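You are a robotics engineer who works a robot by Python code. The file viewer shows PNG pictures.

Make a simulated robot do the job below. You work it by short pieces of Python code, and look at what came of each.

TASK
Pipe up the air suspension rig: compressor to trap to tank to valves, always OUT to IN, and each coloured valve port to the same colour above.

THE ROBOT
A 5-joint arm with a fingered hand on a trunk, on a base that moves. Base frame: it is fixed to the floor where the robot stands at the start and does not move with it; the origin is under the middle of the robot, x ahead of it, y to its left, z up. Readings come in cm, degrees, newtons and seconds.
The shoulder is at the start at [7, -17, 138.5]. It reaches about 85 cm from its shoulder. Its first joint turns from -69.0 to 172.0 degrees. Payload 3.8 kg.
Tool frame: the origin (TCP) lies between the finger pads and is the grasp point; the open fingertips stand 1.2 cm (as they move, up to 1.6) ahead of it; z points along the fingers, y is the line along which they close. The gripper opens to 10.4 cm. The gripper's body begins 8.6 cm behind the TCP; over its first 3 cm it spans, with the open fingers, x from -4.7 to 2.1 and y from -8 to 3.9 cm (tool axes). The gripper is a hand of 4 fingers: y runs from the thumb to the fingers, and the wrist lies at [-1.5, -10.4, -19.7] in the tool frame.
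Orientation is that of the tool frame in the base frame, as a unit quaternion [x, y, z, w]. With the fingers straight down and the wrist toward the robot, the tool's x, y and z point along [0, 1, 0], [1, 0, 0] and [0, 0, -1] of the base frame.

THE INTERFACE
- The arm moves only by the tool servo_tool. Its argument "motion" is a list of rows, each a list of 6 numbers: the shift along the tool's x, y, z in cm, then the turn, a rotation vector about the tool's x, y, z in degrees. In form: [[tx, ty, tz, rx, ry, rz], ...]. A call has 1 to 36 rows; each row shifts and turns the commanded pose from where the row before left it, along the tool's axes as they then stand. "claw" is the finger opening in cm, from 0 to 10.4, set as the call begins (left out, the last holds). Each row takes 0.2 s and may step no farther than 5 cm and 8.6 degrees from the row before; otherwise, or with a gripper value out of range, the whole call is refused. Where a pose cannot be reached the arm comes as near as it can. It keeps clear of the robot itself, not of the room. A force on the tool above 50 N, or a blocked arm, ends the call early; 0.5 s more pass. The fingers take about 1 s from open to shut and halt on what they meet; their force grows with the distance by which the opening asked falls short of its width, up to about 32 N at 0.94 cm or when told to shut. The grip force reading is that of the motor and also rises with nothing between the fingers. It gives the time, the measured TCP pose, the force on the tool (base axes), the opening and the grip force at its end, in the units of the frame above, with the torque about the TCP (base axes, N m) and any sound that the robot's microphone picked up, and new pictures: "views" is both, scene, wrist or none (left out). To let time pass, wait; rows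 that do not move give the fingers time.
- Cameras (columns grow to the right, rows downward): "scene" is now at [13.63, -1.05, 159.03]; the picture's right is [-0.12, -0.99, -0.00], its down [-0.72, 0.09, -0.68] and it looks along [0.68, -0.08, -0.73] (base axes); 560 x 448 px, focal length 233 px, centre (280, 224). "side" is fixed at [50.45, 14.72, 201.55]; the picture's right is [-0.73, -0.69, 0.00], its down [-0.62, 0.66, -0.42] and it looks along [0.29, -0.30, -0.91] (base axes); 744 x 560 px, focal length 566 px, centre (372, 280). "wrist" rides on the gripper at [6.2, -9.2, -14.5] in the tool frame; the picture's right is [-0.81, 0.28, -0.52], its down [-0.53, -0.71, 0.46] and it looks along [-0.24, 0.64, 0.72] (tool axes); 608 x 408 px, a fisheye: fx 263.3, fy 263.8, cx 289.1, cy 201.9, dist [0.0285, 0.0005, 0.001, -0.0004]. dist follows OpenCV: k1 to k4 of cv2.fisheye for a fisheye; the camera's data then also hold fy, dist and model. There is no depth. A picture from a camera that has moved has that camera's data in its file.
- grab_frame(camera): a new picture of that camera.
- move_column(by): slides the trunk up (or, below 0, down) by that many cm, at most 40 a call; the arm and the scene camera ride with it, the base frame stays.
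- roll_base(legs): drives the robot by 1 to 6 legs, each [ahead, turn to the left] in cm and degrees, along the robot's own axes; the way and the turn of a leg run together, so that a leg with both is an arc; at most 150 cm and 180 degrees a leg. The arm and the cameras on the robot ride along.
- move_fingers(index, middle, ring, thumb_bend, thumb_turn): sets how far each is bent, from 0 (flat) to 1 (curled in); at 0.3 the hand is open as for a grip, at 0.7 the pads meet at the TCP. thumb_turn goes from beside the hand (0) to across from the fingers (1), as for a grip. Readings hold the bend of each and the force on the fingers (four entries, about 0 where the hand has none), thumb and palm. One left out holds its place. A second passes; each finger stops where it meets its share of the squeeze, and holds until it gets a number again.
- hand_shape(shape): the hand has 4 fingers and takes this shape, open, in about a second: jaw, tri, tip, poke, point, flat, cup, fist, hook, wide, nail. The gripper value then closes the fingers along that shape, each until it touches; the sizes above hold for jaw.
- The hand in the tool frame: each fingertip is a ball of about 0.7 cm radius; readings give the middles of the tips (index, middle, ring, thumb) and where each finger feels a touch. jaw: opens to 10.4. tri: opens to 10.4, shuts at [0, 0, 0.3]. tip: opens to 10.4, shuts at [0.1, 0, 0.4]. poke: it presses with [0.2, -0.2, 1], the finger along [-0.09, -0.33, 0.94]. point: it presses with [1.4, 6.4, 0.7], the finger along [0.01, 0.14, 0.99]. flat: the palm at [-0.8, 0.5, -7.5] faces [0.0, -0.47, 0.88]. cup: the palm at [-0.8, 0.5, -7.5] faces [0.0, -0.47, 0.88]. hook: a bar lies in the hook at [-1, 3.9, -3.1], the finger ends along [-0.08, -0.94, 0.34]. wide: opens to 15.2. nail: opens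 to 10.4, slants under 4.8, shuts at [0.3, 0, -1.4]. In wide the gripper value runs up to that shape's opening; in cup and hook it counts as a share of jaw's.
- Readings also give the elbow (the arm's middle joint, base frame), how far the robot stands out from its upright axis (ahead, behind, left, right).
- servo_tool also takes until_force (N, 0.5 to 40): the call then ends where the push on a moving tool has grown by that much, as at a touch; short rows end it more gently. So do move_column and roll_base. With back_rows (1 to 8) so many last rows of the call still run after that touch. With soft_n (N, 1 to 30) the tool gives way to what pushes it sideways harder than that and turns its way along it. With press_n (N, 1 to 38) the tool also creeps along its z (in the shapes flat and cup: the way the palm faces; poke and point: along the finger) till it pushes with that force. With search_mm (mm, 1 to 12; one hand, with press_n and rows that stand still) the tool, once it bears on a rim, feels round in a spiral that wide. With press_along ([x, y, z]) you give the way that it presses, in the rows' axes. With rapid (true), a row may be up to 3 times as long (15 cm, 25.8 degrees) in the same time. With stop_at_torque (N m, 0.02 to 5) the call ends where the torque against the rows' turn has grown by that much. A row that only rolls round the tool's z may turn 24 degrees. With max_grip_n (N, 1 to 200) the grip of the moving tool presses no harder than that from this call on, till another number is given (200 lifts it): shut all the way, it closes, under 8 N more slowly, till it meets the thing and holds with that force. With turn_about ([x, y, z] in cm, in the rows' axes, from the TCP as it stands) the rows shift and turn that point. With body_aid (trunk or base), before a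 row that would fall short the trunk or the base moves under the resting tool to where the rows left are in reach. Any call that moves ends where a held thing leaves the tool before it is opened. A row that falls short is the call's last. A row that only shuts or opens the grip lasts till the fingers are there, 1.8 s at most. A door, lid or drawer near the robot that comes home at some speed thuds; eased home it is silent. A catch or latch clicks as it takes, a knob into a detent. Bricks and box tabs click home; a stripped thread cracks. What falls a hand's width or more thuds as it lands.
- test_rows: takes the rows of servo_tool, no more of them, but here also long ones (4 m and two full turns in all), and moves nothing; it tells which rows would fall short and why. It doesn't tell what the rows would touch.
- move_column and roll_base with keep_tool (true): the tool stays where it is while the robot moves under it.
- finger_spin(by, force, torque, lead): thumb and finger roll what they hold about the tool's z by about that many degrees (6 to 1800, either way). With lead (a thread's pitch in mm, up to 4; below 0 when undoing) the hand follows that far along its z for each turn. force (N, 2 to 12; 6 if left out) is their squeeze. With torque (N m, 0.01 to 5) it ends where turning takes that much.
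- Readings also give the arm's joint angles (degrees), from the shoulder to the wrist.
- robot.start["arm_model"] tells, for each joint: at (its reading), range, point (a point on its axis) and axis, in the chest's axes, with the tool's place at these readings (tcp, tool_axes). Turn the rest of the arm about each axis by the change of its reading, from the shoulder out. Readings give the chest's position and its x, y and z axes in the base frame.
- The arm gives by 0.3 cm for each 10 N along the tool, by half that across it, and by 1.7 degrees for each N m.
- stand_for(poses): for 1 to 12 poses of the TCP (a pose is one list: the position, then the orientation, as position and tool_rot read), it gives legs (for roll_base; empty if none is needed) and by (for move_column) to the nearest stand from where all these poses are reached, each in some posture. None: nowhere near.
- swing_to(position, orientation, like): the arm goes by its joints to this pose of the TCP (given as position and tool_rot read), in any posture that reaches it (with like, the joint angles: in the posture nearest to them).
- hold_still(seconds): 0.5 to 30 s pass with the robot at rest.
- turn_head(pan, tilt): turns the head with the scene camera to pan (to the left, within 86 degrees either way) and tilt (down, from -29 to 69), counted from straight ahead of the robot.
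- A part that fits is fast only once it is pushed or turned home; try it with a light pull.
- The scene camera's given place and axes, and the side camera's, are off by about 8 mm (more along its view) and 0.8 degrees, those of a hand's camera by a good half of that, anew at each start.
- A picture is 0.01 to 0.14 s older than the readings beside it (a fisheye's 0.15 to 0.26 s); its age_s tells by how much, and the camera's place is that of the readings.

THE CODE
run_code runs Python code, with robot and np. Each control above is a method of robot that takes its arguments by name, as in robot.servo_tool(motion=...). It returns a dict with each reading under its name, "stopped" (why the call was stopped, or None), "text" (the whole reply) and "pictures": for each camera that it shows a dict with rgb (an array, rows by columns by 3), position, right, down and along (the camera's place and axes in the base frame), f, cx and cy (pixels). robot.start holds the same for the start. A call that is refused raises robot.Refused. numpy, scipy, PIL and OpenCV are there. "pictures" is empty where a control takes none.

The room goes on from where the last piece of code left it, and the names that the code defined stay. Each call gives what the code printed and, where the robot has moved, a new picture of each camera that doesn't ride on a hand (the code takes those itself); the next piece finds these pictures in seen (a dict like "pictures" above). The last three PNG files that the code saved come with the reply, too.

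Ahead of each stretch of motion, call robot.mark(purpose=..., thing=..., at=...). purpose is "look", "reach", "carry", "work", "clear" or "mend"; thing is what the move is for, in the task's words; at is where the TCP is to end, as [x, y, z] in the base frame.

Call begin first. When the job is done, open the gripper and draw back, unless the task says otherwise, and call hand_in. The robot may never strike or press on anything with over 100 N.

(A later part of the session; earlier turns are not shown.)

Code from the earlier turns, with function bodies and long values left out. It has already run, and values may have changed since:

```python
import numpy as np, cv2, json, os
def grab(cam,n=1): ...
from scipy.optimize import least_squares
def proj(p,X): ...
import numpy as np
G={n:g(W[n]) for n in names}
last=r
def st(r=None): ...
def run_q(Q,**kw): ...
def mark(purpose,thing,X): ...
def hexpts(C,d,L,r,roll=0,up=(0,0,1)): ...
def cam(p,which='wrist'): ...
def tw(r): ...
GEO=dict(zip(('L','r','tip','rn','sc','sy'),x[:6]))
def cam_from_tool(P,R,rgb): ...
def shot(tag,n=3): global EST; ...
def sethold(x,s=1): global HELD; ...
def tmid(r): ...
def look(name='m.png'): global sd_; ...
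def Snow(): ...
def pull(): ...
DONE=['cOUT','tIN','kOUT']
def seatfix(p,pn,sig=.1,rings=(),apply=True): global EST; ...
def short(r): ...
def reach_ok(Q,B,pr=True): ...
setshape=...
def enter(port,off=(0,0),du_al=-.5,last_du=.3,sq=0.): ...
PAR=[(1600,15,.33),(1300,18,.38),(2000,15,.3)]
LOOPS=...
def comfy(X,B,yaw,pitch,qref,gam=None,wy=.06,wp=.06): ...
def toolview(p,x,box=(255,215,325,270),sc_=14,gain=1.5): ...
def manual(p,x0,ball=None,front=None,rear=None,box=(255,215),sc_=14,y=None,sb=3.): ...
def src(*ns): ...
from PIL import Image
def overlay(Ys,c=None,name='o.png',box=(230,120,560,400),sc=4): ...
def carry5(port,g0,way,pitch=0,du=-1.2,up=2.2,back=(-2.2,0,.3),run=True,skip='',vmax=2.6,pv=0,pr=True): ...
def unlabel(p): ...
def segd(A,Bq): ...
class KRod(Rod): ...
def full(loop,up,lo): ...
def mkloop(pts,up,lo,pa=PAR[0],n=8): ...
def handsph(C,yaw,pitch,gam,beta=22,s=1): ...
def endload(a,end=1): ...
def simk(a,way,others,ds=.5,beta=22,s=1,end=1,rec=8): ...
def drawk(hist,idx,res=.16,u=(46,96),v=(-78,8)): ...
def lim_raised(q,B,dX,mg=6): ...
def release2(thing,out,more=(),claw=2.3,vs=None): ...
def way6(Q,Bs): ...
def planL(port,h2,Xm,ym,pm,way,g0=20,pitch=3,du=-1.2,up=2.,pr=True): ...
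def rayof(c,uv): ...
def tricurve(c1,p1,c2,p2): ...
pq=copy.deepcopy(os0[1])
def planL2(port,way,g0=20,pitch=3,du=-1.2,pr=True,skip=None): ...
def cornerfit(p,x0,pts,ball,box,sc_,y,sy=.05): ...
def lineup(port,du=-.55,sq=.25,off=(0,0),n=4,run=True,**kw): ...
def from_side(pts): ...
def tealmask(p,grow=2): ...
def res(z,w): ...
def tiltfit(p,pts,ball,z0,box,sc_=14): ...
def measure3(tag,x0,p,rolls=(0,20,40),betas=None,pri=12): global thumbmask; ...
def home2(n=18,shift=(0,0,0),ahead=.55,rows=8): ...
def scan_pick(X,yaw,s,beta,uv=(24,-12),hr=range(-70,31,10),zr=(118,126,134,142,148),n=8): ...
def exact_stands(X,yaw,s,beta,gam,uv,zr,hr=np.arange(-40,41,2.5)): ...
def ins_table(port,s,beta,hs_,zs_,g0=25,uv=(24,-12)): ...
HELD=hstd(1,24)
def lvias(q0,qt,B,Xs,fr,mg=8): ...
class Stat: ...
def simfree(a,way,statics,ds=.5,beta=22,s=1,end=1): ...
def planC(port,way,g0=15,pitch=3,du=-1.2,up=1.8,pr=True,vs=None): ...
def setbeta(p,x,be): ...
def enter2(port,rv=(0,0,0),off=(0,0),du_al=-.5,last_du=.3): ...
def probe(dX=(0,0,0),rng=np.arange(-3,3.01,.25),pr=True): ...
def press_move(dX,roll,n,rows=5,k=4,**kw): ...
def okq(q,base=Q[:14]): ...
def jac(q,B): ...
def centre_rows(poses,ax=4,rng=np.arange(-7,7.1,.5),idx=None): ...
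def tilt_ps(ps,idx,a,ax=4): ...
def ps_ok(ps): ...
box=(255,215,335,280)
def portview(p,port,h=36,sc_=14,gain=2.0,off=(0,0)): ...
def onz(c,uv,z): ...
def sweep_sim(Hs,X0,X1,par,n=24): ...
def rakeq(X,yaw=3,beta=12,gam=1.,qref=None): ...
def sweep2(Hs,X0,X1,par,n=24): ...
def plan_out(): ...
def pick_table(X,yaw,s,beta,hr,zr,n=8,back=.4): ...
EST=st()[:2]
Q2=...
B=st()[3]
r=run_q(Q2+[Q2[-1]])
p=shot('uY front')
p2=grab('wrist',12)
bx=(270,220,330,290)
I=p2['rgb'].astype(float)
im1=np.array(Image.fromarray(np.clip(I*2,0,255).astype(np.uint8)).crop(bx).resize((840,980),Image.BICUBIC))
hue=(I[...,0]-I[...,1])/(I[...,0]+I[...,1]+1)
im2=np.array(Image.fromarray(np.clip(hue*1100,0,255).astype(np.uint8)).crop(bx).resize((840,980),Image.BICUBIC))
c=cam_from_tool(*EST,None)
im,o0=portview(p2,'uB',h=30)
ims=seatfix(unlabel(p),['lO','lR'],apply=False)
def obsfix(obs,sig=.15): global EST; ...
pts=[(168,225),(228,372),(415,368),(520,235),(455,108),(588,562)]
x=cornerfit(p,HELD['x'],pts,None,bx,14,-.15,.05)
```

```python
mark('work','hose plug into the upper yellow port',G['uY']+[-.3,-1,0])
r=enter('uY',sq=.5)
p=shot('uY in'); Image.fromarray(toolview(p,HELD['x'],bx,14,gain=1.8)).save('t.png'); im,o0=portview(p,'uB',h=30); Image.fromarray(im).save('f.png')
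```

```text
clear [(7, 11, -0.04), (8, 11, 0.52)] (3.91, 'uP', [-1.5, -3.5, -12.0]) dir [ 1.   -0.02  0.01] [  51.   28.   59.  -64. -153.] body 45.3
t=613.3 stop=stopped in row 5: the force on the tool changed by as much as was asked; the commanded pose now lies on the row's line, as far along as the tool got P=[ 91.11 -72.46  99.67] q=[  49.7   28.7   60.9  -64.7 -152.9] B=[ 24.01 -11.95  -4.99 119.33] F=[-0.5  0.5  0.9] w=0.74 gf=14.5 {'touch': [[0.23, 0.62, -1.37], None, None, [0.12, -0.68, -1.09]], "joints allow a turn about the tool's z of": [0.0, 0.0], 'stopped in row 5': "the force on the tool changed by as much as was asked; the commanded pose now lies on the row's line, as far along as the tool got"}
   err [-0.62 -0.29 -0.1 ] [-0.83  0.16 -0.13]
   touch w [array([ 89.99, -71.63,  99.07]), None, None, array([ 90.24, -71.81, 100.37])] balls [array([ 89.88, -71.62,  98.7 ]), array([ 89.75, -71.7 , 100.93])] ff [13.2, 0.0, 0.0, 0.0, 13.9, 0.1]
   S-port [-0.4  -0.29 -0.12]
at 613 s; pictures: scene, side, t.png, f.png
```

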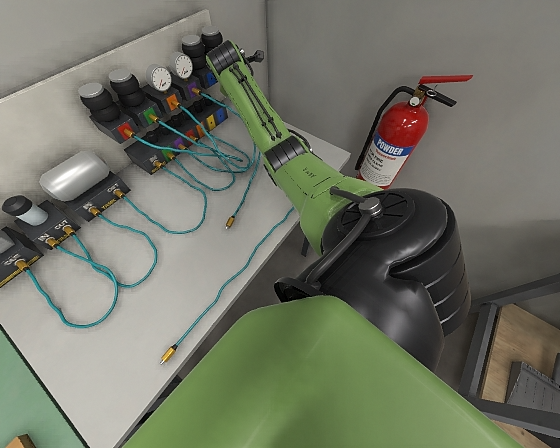

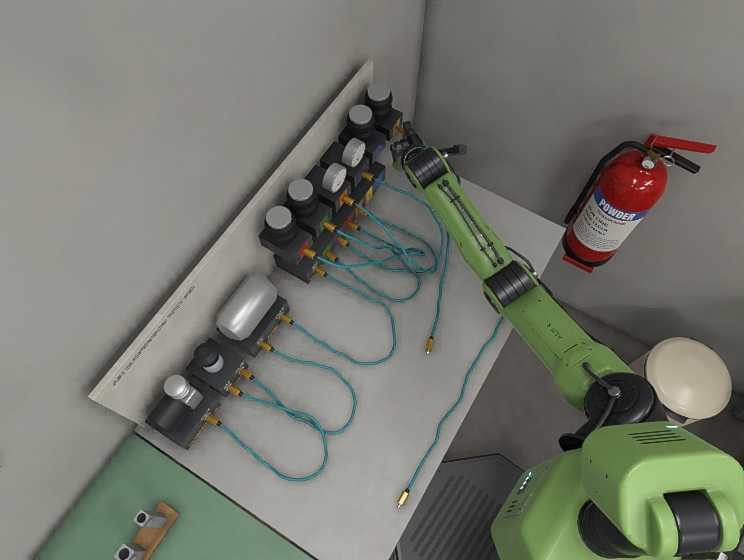

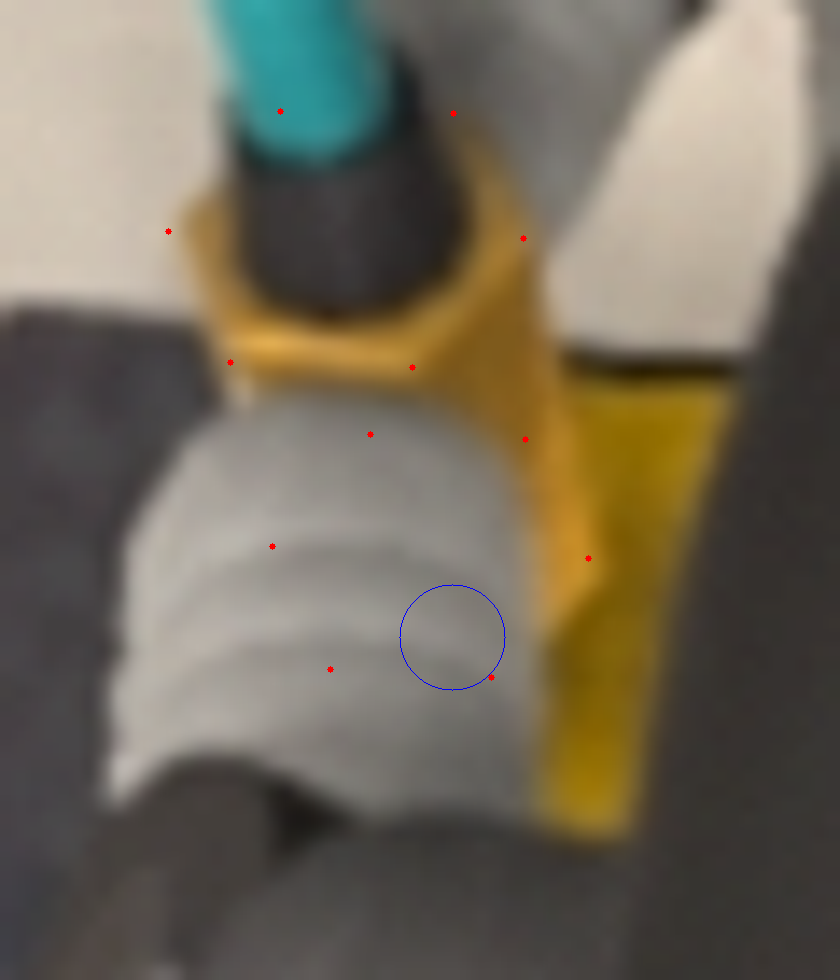

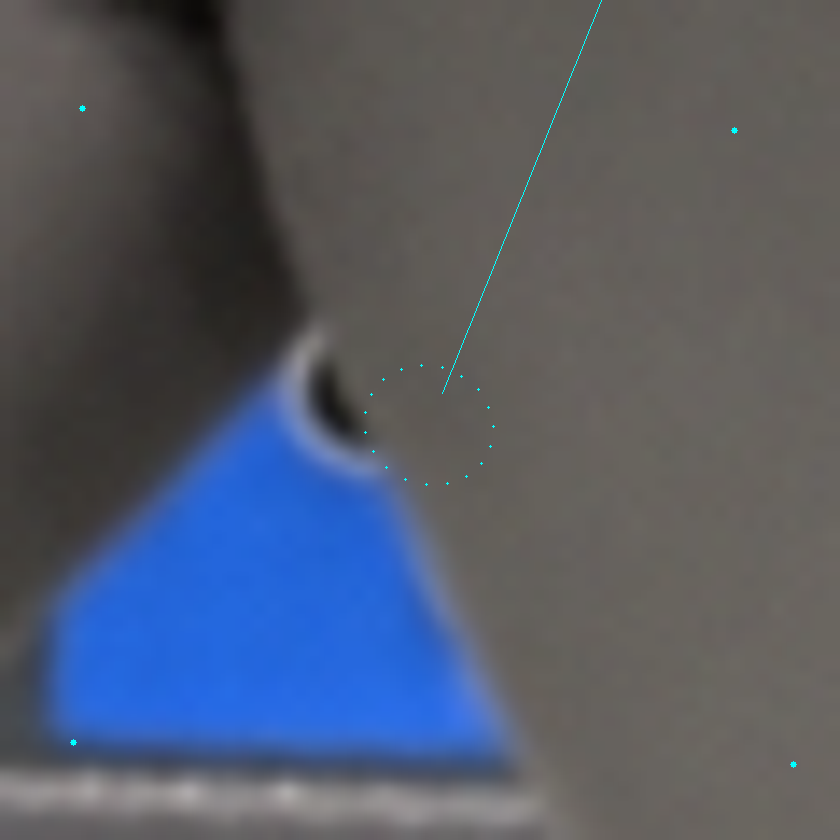

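```python
obsfix([(G['uB'],np.array([369,392])/14+o0)])
pts=[(180,215),(232,352),(418,370),(533,238),(470,112),(607,572)]
x=cornerfit(p,HELD['x'],pts,None,bx,14,-.15,.05); sethold(x,-1)
print(Snow()-G['uY'],EST[1]@HELD['d'],last['fingertips'],last['text'][:400])
print(probe([.3,0,0]),probe([.8,0,0]))
```

```text
obsfix [0.02 0.27 0.14]
   cornerfit [ 0.12 -0.16 -1.31 45.64 -0.37 25.56] cost 0.9 sd [0.04 0.05 0.08 1.02 1.16 2.18]
[-0.39  0.12  0.11] [ 1.   -0.01  0.03] [[0.32, 0.98, -1.45], [-0.92, -0.23, -5.96], [-2.42, -0.37, -6.47], [0.35, -1.25, -1.53]] time_s: 613.3
position: [104.01, -52.29, 99.67]
tool_rot: [-0.325, 0.636, -0.606, 0.35]
force: [-0.6, 0.4, 0.9]
wrist_torque: [0.0, -0.03, 0.02]
grip_width: 0.74
grasp_force: 14.5
shape: nail
bend: [0.74, 1.0, 1.0, 0.5, 1.0]
finger forces: [13.2, 0.0, 0.0, 0.0, 13.9, 0.1]
fingertips: [[0.32, 0.98, -1.45], [-0.92, -0.23, -5.96], [-2.42, -0.37, -6.47], [0.35, -1.25, -1.53]]
touch: [[0.23, 0.62, -1.3
[0.3, 0, 0] ok from -3.0 to 3.0 xxxxxxxxxxxxxxxxxxxxxxxxx
[0.8, 0, 0] ok from -1.5 to 3.0 ......xxxxxxxxxxxxxxxxxxx
0.0 0.75
at 613 s; pictures: scene, side
```

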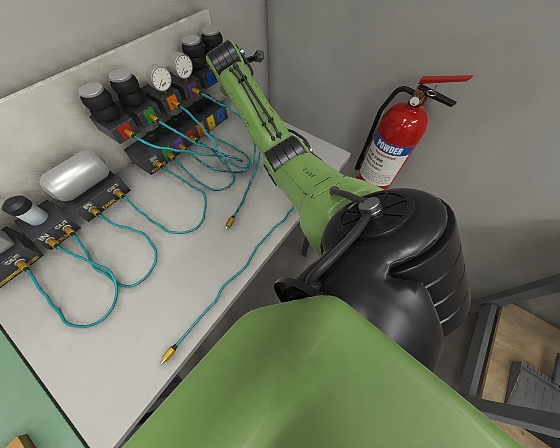

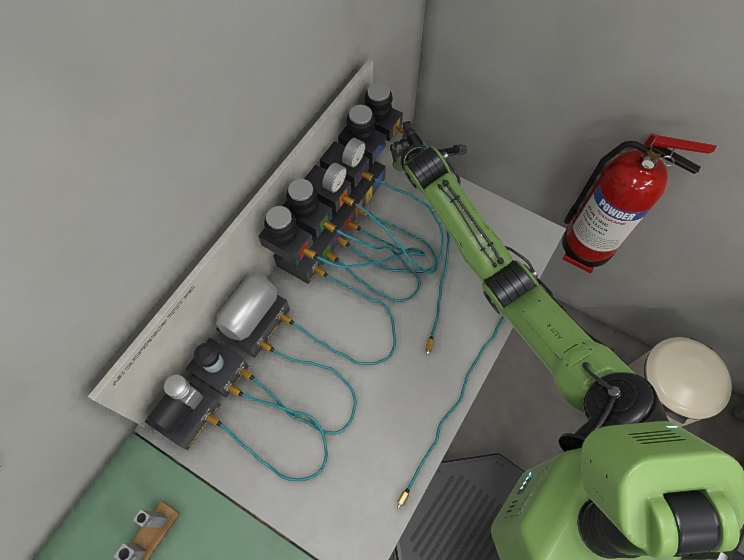

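```python
u0=st()[0][0]
r=press_move(np.array([0,-.07,-.04]),0.2,6,rows=5,k=1); print('sank',st()[0][0]-u0,r.get('heard'))
p=shot('uY in2'); Image.fromarray(toolview(p,HELD['x'],bx,14,gain=1.8)).save('t.png'); im,o0=portview(p,'uB',h=30); Image.fromarray(im).save('f.png'); print(Snow()-G['uY'])
```

```text
t=614.6 stop=None P=[ 91.32 -72.46  99.7 ] q=[  50.5   28.4   59.3  -63.9 -153.3] B=[ 23.89 -11.87  -5.   119.24] F=[-4.8  1.3  0.5] w=0.71 gf=32.1 {'mean force': [-3.01, 0.26, 0.91], 'touch': [[0.1, 0.59, -1.04], None, None, [0.1, -0.6, -1.02]], "joints allow a turn about the tool's z of": [0.0, 0.0]}
   err [ 0.18 -0.24 -0.12] [ 0.16 -0.09  0.01]
   touch w [array([ 90.52, -71.77,  99.13]), None, None, array([ 90.51, -71.85, 100.32])] balls [array([ 90.08, -71.72,  98.75]), array([ 89.85, -71.71, 100.92])] ff [27.8, 0.0, 0.0, 0.0, 28.6, 0.1]
   torque [ 0.01 -0.    0.01]
sank 0.2039531890572306 None
[-0.19 -0.15 -0.04]
at 615 s; pictures: scene, side, t.png, f.png
```

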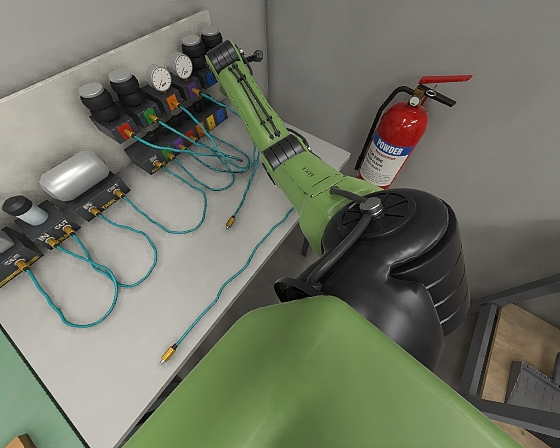

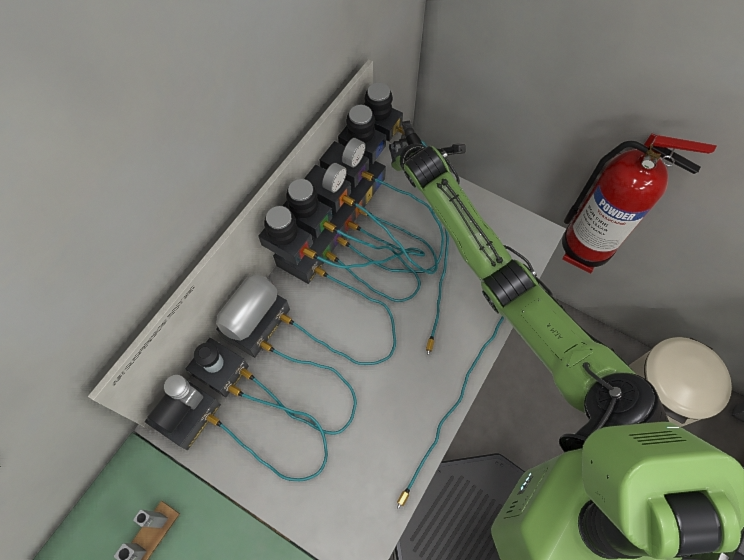

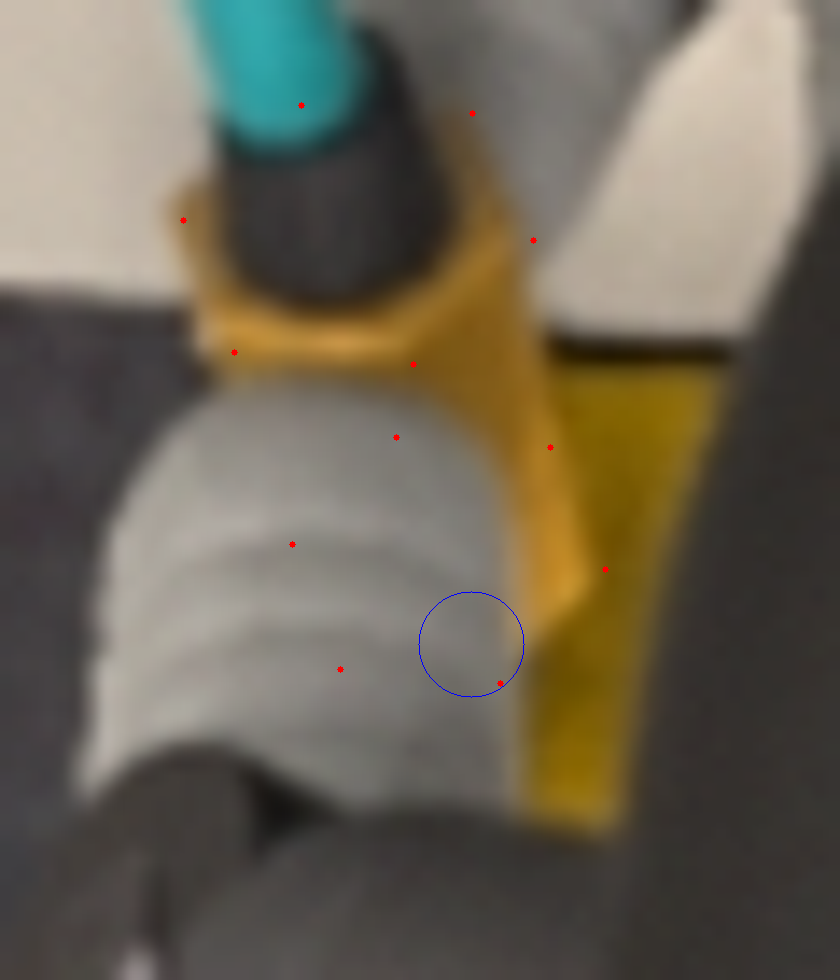

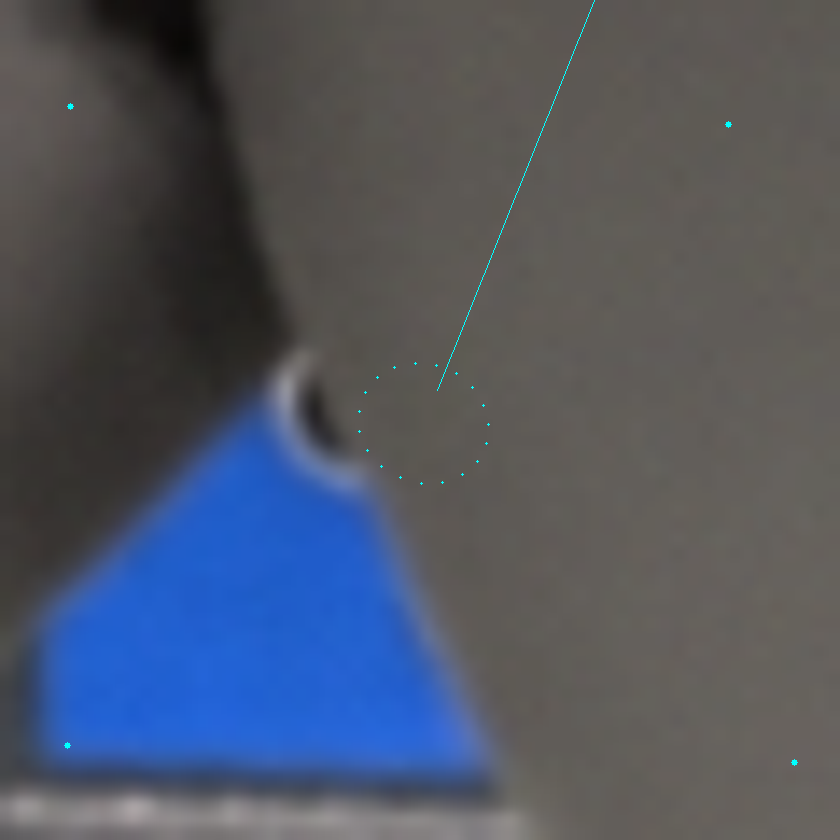

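```python
obsfix([(G['uB'],np.array([358,410])/14+o0)])
pts=[(160,205),(212,345),(402,358),(516,228),(452,100),(594,578)]
x=cornerfit(p,HELD['x'],pts,None,bx,14,-.12,.05); sethold(x,-1)
print(Snow()-G['uY'],EST[1]@HELD['d'],last['fingertips'])
sd_=grab('side',12); cs=cam(sd_,'side'); uv=proj(cs,G['uY']); u0_,v0_=int(uv[0])-18,int(uv[1])-20; k=24
im=np.array(Image.fromarray(np.clip(sd_['rgb']*1.6,0,255).astype(np.uint8)).crop((u0_,v0_,u0_+44,v0_+40)).resize((44*k,40*k),Image.BICUBIC)); f=lambda X:tuple(int(v) for v in (proj(cs,X)-[u0_,v0_])*k)
C=EST[0]+EST[1]@HELD['C']; d=EST[1]@HELD['d']
for X in hexpts(C,d,GEO['L'],GEO['r'],HELD['x'][5],EST[1]@[0,0,-1.]): cv2.circle(im,f(X),3,(255,0,0),-1)
for a in np.linspace(0,6.283,20): cv2.circle(im,f(G['uY']+[0,.3*np.cos(a),.3*np.sin(a)]),2,(0,255,255),-1)
for a in (-1,1):
    for e in (-1,1): cv2.circle(im,f(G['uY']+[0,1.7*a,1.7*e]),3,(0,255,255),-1)
cv2.drawMarker(im,f(Snow()),(0,0,255),cv2.MARKER_CROSS,20,2); Image.fromarray(im).save('t.png'); print(cs['position'],GEO)
```

```text
obsfix [-0.03  0.28  0.07]
   cornerfit [ 0.16 -0.15 -1.25 44.93 -1.87 23.81] cost 2.8 sd [0.04 0.05 0.08 1.03 1.17 2.19]
[-0.2   0.09  0.06] [1.   0.   0.06] [[0.4, 0.96, -1.38], [-0.92, -0.23, -5.96], [-2.42, -0.37, -6.47], [0.43, -1.21, -1.6]]
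[ 52.84   4.09 201.62] {'L': 2.39, 'r': 0.72, 'tip': 2.19, 'rn': np.float64(0.25017404096512746), 'sc': np.float64(1.3325929646350851), 'sy': np.float64(0.9131803845811316)}
at 615 s; pictures: t.png
```

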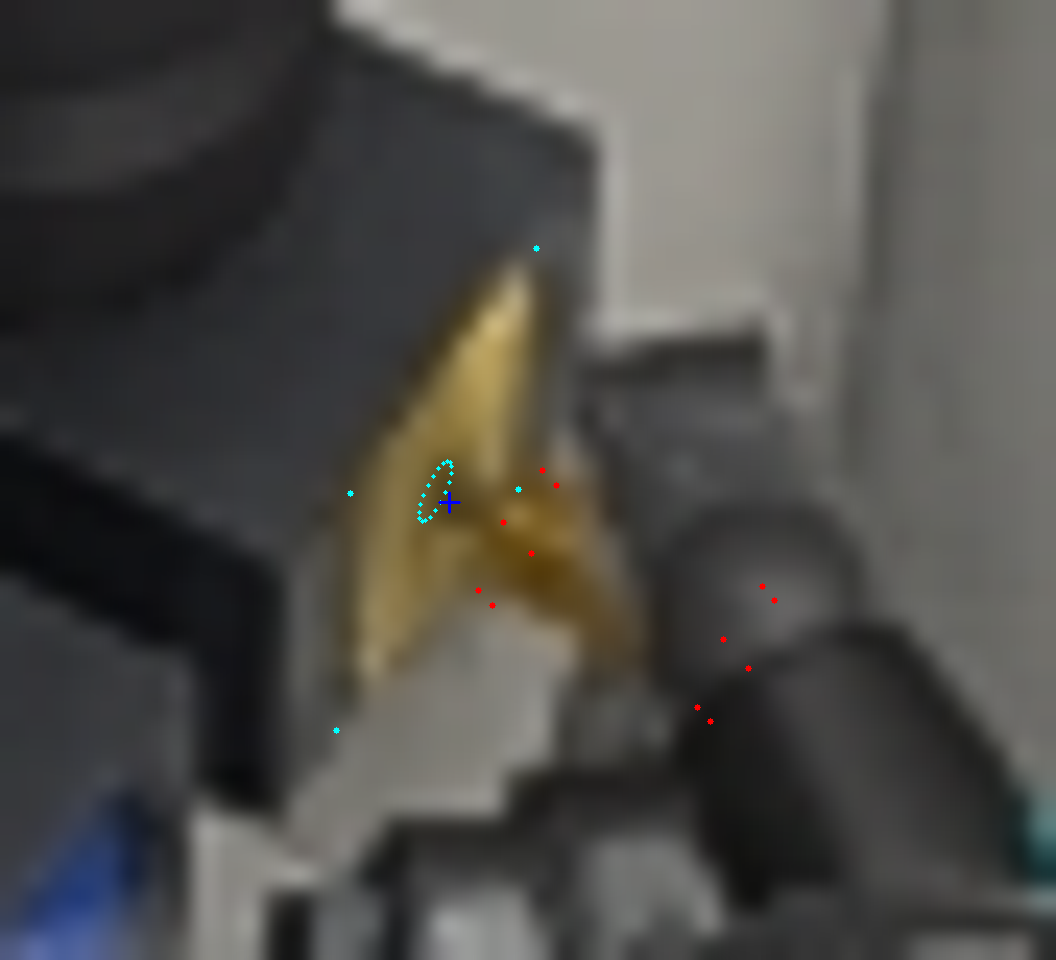

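```python
u0=st()[0][0]
r=press_move(np.array([0,0,.03]),0.2,10.5,rows=5,k=1); print('sank',st()[0][0]-u0,r.get('heard'))
p=shot('uY in3'); Image.fromarray(toolview(p,HELD['x'],bx,14,gain=1.8)).save('t.png'); im,o0=portview(p,'uB',h=30); Image.fromarray(im).save('f.png'); print(Snow()-G['uY'])
```

```text
t=615.9 stop=None P=[ 91.53 -72.44  99.78] q=[  51.    28.2   58.3  -63.5 -153.6] B=[ 23.77 -12.03  -5.01 119.33] F=[-10.3   2.1  -0.3] w=0.65 gf=31.9 {'mean force': [-7.94, -0.25, 0.49], 'touch': [[0.13, 0.59, -1.16], None, None, [0.24, -0.66, -0.94]], "joints allow a turn about the tool's z of": [0.0, 0.0]}
   err [ 0.21 -0.3  -0.02] [-0.21  0.05  0.26]
   touch w [array([ 90.62, -71.68,  99.21]), None, None, array([ 90.67, -71.99, 100.45])] balls [array([ 90.33, -71.64,  98.77]), array([ 90.06, -71.69, 101.  ])] ff [29.2, 0.0, 0.1, 0.0, 30.8, 0.0]
   torque [-0.01 -0.05  0.05]
sank 0.21009026230944983 None
[-0.   -0.17  0.02]
at 616 s; pictures: scene, side, t.png, f.png
```

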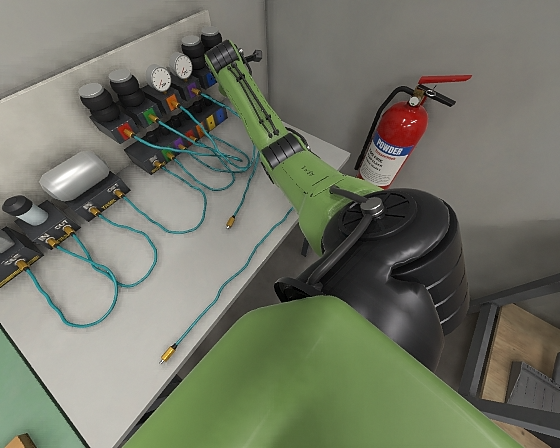

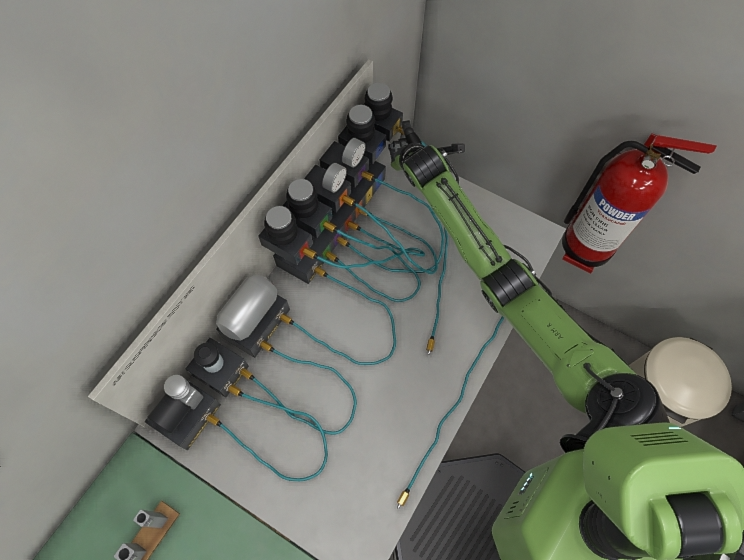

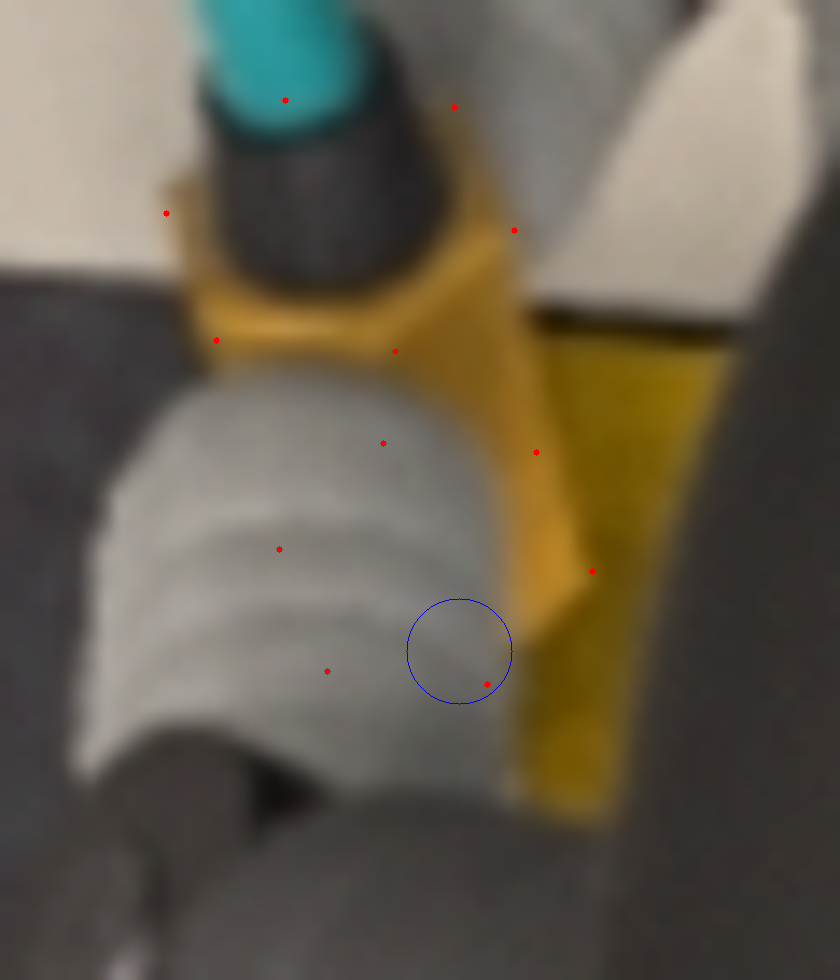

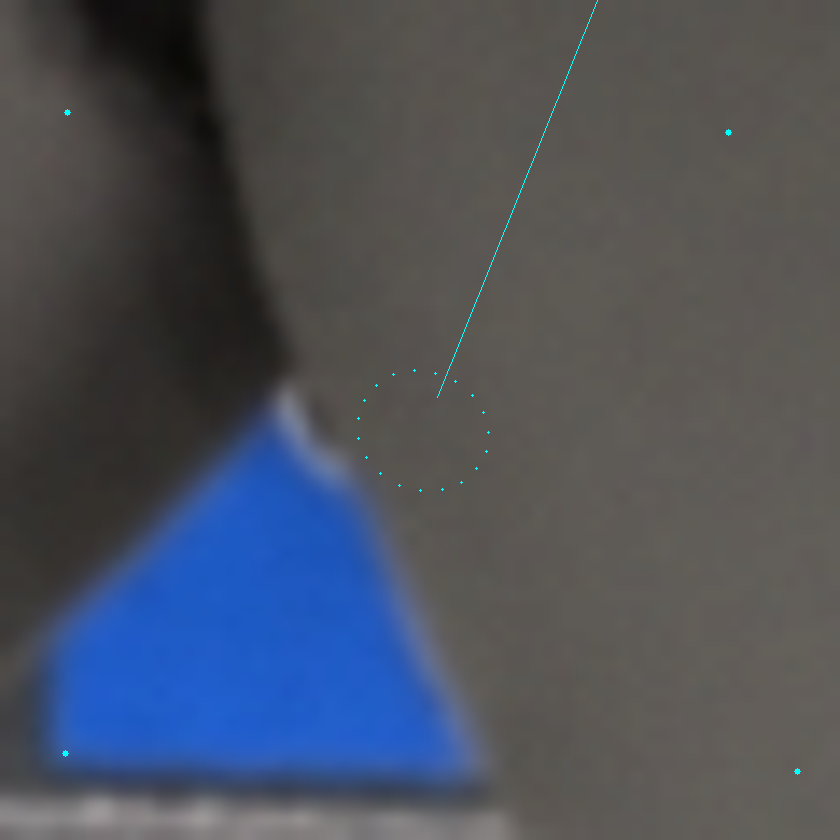

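```python
ro=probe([.6,0,0]); u0=st()[0][0]
r=press_move(np.array([0,0,.03]),float(np.clip(ro,-.8,.8)),19,rows=8,k=1); print('sank',st()[0][0]-u0,r.get('heard'))
p=shot('uY home'); Image.fromarray(toolview(p,HELD['x'],bx,14,gain=1.8)).save('t.png')
```

```text
[0.6, 0, 0] ok from -1.0 to 3.0 ........xxxxxxxxxxxxxxxxx
t=618.1 stop=None P=[ 92.06 -72.41  99.8 ] q=[  53.3   27.6   54.7  -62.5 -153.8] B=[ 23.72 -12.06  -5.03 119.33] F=[-16.8   2.5   0.1] w=0.72 gf=31.9 {'mean force': [-13.78, -1.26, 0.72], 'touch': [[0.14, 0.63, -1.09], None, None, [0.23, -0.73, -1.11]], "joints allow a turn about the tool's z of": [0.0, 0.0], 'heard': 'snap'}
   err [ 0.55 -0.02  0.04] [ 0.55 -0.17 -0.04]
   touch w [array([ 91.2 , -71.7 ,  99.21]), None, None, array([ 91.09, -71.86, 100.55])] balls [array([ 90.76, -71.56,  98.93]), array([ 90.54, -71.81, 100.97])] ff [31.5, 0.0, 0.1, 0.1, 33.2, 0.0]
   torque [-0.03  0.02  0.11]
sank 0.5355970883674104 snap
at 618 s; pictures: scene, side, t.png
```

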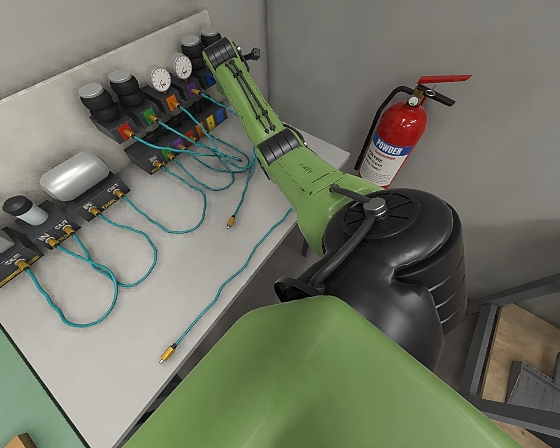

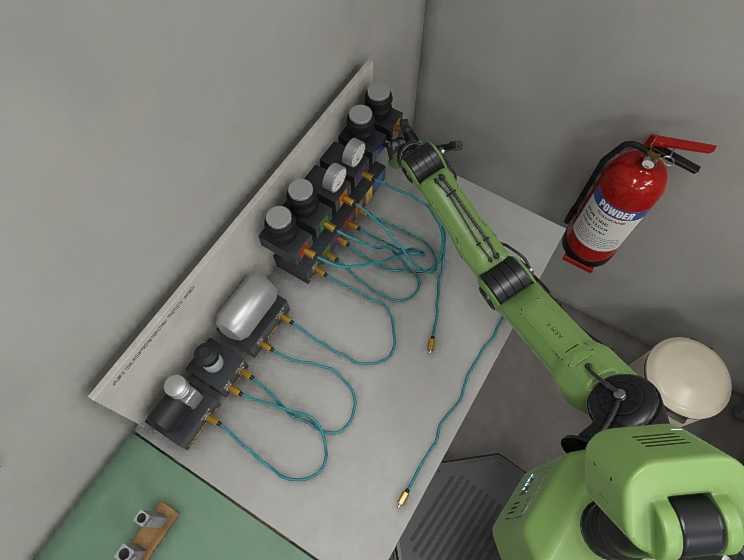

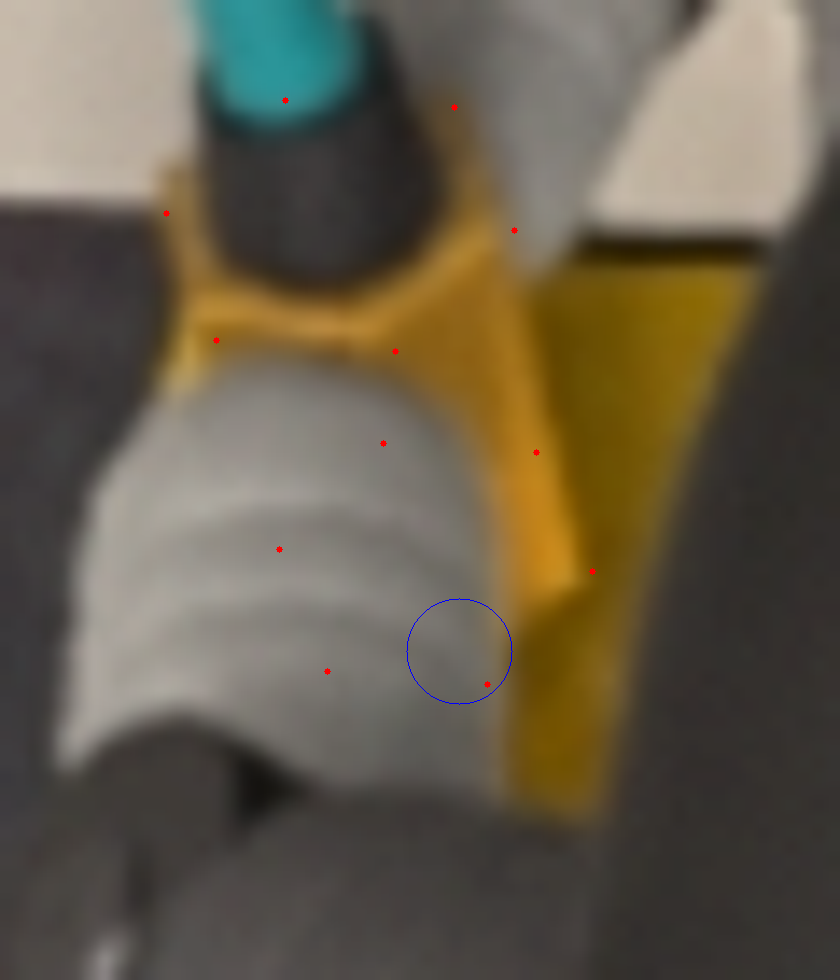

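```python
r=pull(); tw(r)
p=shot('uY pulled'); Image.fromarray(toolview(p,HELD['x'],bx,14,gain=1.8)).save('t.png'); look()
```

```text
t=619.3 stop=None P=[ 91.78 -72.37  99.83] q=[  51.6   28.3   58.2  -64.3 -153. ] B=[ 24.21 -11.97  -4.92 119.25] F=[ 7.5 -0.2  1.5] w=0.43 gf=32.0 {'mean force': [-0.37, -0.77, 1.43], 'touch': [[0.1, 0.61, -1.1], None, None, [0.0, -0.67, -1.08]], 'out of reach, approached as far as the arm can': "row 3 (row 3: the arm can't take that pose from this posture; short by 0.0 cm and 0.0 degrees)", "joints allow a turn about the tool's z of": [0.0, 0.0]}
   pull: moved -0.33 F [-0.5 -0.7  1.4]
   touch w [array([ 90.94, -71.62,  99.25]), None, None, array([ 91.  , -71.65, 100.54])] balls [array([ 90.63, -71.62,  98.8 ]), array([ 90.49, -71.56, 101.01])] ff [24.5, 0.0, 0.1, 0.1, 26.3, 0.0]
[([91.48, -5.52], 1.0, 87), ([62.11, -35.55], 110.0, 72), ([51.15, -6.06], 98.0, 47)]
at 620 s; pictures: scene, side, t.png, m.png
```

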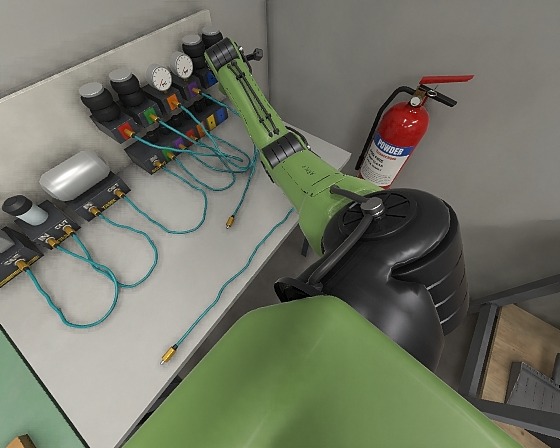

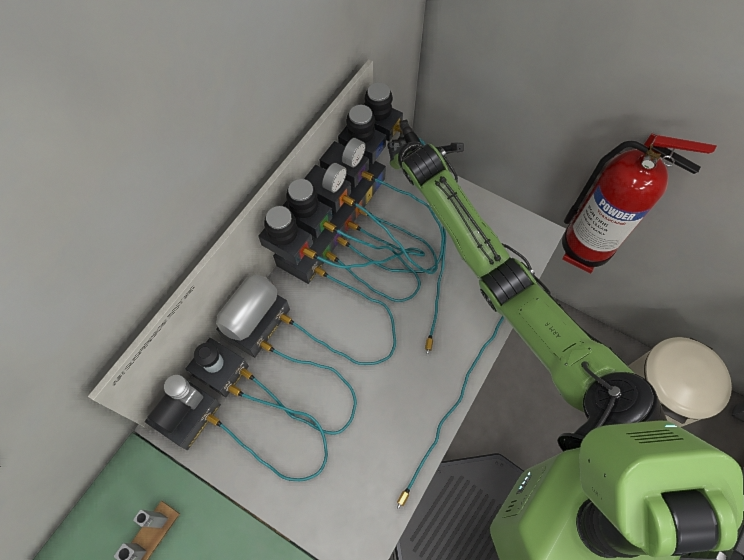

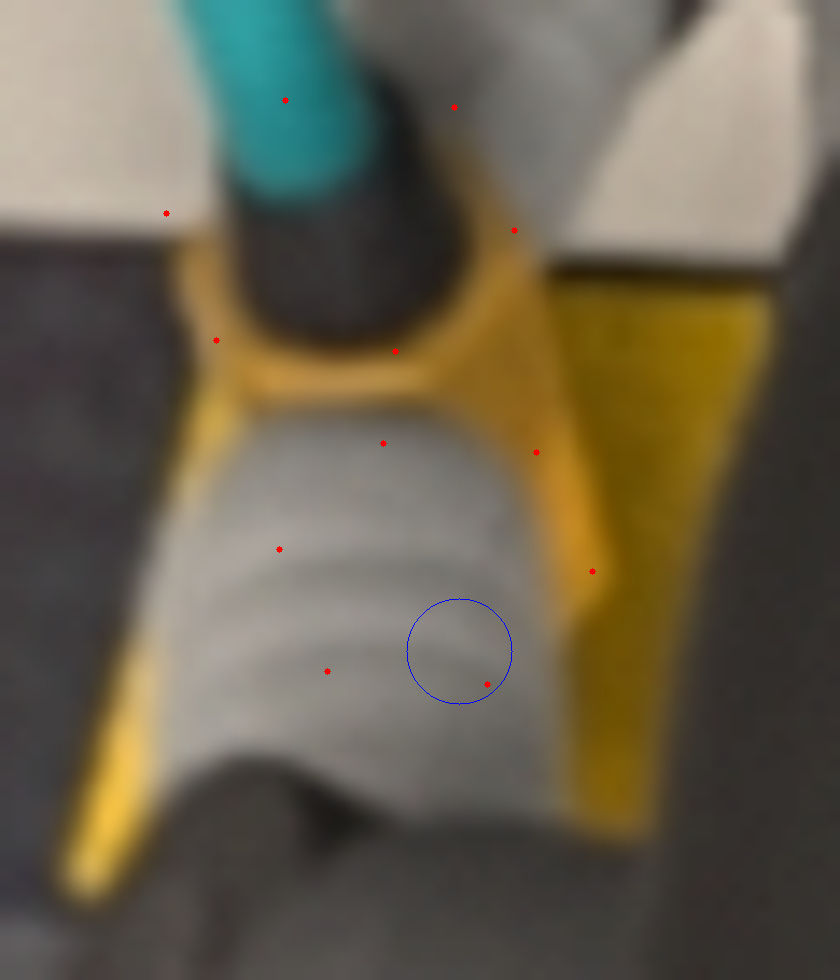

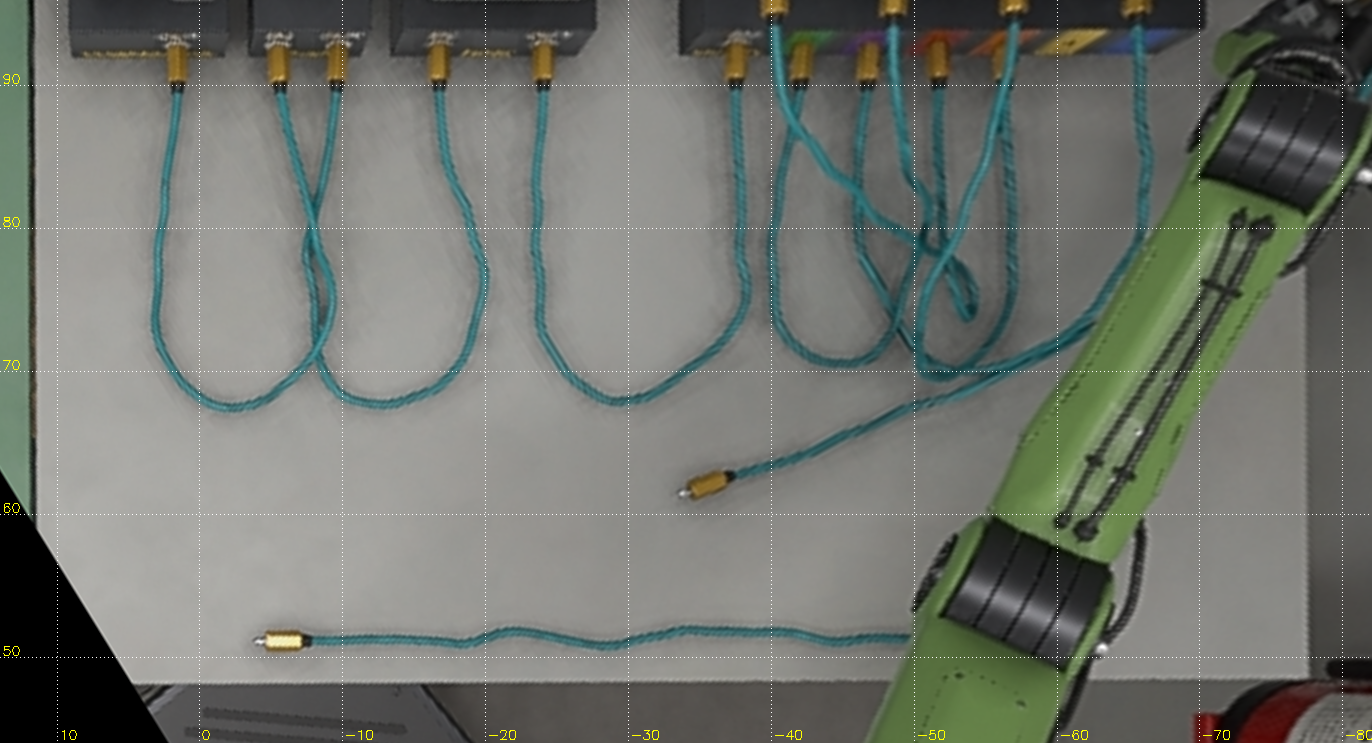

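```python
DONE.append('uY'); B=st()[3]; L4=np.array([62.11,-35.55]); yL=110
pick_table(L4,yL,1,29,range(-16,41,2),(119,123,127,131,135,139),14)
for z_ in (119,127,135): ins_table('lY',1,29,(-8,-2,4,10,16),(z_,),10,uv=B[:2])
```

```text
0.0 26 135 [-0.4 -0.  -0.2] [-58.  67.  98.  12.  89.] 17.3 (4.1, 'G', 6)
   0.0 34 139 [0.3 0.  0.1] [-57.  56.  87.  19.  85.] 17.6 (4.1, 'G', 6)
   1.4 20 131 [2.8 0.1 1.3] [-58.  78. 103.  13.  93.] 17.0 (3.9, 'G', 6)
   1.4 32 139 [-3.1 -0.2 -1. ] [-56.  56.  90.  15.  85.] 17.6 (4.3, 'G', 6)
   1.6 12 127 [-3.1 -0.1 -1.3] [-55.  87. 114.   1. 100.] 17.0 (4.3, 'G', 6)
   1.6 36 139 [3.2 0.1 1.2] [-58.  56.  85.  24.  85.] 17.5 (3.9, 'G', 6)
   2.2 18 131 [-3.9 -0.2 -1.3] [-56.  76. 108.   3.  94.] 17.1 (4.3, 'G', 6)
   2.2 28 135 [3.7 0.1 1.6] [-59.  67.  94.  19.  89.] 17.2 (3.9, 'G', 6)
   4.6 24 135 [-5.7 -0.4 -1.6] [-56.  65. 101.   6.  89.] 17.3 (4.4, 'G', 6)
   5.1 38 139 [5.8 0.2 2.3] [-59.  56.  82.  28.  84.] 17.4 (3.8, 'G', 6)
   6.7 30 139 [-7.  -0.5 -1.9] [-55.  55.  93.  10.  85.] 17.5 (4.5, 'G', 6)
   8.5 30 135 [7.1 0.2 3.3] [-60.  67.  91.  24.  88.] 17.0 (3.8, 'G', 6)
   9.9 22 131 [7.3 0.1 4. ] [-59.  78.  99.  21.  93.] 16.7 (3.7, 'G', 6)
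   10.2 40 139 [8.  0.3 3.4] [-59.  55.  79.  32.  84.] 17.2 (3.8, 'G', 6)
   lY 119 -8 gam 18.1 [ 52.  19.  51. -75.  84.] body 36 [] (-0.26, 'uP') 9.4 (-2.9, 'P', 15)
   lY 119 -2 gam 12.7 [ 44.  26.  60. -77.  87.] body 42 [] (-0.23, 'uP') 7.3 (-2.4, 'P', 15)
   lY 119 4 gam 6.7 [ 37.  33.  68. -78.  91.] body 48 [] (0.03, 'lO') 6.1 (-1.3, 'P', 15)
   lY 119 10 gam 0.1 [ 28.  41.  73. -78.  97.] body 53 [] (-0.37, 'lO') 5.9 (-1.3, 'O', 16)
   lY 119 16 gam -6.9 [ 18.  50.  78. -78. 106.] body 58 [] (-0.87, 'uO') 6.9 (-2.6, 'O', 16)
   lY 127 -8 gam 19.5 [ 52.  18.  34. -59.  85.] body 35 [] (-0.21, 'uP') 13.6 (-2.9, 'P', 15)
   lY 127 -2 gam 14.5 [ 43.  24.  47. -63.  89.] body 40 [] (-0.29, 'uP') 13.8 (-2.6, 'P', 15)
   lY 127 4 gam 9.4 [ 35.  31.  55. -65.  94.] body 45 [] (-0.03, 'uP') 12.9 (-1.8, 'P', 15)
   lY 127 10 gam 4.0 [ 27.  38.  61. -66. 100.] body 49 [] (-0.14, 'lO') 12.4 (-0.7, 'P', 15)
   lY 127 16 gam -1.7 [ 18.  45.  66. -67. 108.] body 53 [] (-0.48, 'lO') 12.9 (-1.7, 'O', 16)
   lY 135 -8 None
   lY 135 -2 None
   lY 135 4 gam 13.3 [ 42.  28.  30. -46.  93.] body 43 [] (-0.26, 'uP') 13.3 (-2.5, 'P', 15)
   lY 135 10 gam 8.6 [ 32.  34.  40. -49.  99.] body 47 [] (0.03, 'uP') 13.6 (-1.6, 'P', 15)
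   lY 135 16 gam 4.0 [ 23.  40.  46. -51. 107.] body 49 [] (-0.14, 'lO') 13.7 (-0.7, 'P', 15)
at 620 s; pictures: none, as the robot has not moved
```

```python
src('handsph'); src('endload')
print(pq.GJ,np.degrees(pq.th),getattr(pq,'th0',0),pq.EI,pq.mu)
def mkloop(key,up,lo,par=PAR[0],GJ=1200):
    k=KRod((0,0),(0,53),*par); k.GJ=GJ; setshape(k,full(LOOPS[key][::3],up,lo)); k.clamp(0,G[up]-[1.2,0,0],[1,0,0]); k.clamp(1,G[lo]-[1.2,0,0],[1,0,0]); k.th=k.theta(k.X)[0]; return k
for key,up,lo in (('P','uP','lP'),('O','uO','lO')):
    for tw_ in (-90,-45,0,45,90):
        k=mkloop(key,up,lo); X0=k.X.copy(); k.th0=np.radians(tw_); k.th=k.th+k.th0
        for i in range(6): k.step(20)
        print(key,tw_,round(np.degrees(k.th)),'dev',np.linalg.norm(k.X-X0,axis=1).max().round(1),'tip',k.X[k.X[:,0].argmin()].round(1),X0[X0[:,0].argmin()].round(1))
```

```text
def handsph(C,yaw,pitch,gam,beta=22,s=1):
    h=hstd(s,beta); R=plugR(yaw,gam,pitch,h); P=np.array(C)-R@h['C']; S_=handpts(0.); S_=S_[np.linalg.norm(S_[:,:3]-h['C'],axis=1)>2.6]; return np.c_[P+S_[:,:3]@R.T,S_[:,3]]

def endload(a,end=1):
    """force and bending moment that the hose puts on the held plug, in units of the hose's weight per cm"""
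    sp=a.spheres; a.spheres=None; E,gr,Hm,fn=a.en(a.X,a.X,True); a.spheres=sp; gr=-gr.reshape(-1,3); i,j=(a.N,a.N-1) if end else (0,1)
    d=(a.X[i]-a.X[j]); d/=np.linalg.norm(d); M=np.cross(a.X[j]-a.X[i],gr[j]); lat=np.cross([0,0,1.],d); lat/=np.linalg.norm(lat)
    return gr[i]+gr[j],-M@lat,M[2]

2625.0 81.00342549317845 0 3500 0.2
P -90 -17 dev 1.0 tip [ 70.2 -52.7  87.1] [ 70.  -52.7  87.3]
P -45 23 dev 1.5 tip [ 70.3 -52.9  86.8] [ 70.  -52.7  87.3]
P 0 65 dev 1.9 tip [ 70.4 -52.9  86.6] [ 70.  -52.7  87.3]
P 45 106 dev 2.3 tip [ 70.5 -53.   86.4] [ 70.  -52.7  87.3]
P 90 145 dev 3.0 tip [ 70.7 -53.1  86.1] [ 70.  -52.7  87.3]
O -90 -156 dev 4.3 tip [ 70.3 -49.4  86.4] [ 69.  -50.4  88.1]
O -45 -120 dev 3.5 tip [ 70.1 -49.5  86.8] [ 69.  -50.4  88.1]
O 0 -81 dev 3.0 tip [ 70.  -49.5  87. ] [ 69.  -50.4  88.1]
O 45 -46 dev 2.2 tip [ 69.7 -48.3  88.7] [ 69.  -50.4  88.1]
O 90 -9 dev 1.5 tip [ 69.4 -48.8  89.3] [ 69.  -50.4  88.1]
at 620 s; pictures: none, as the robot has not moved
```

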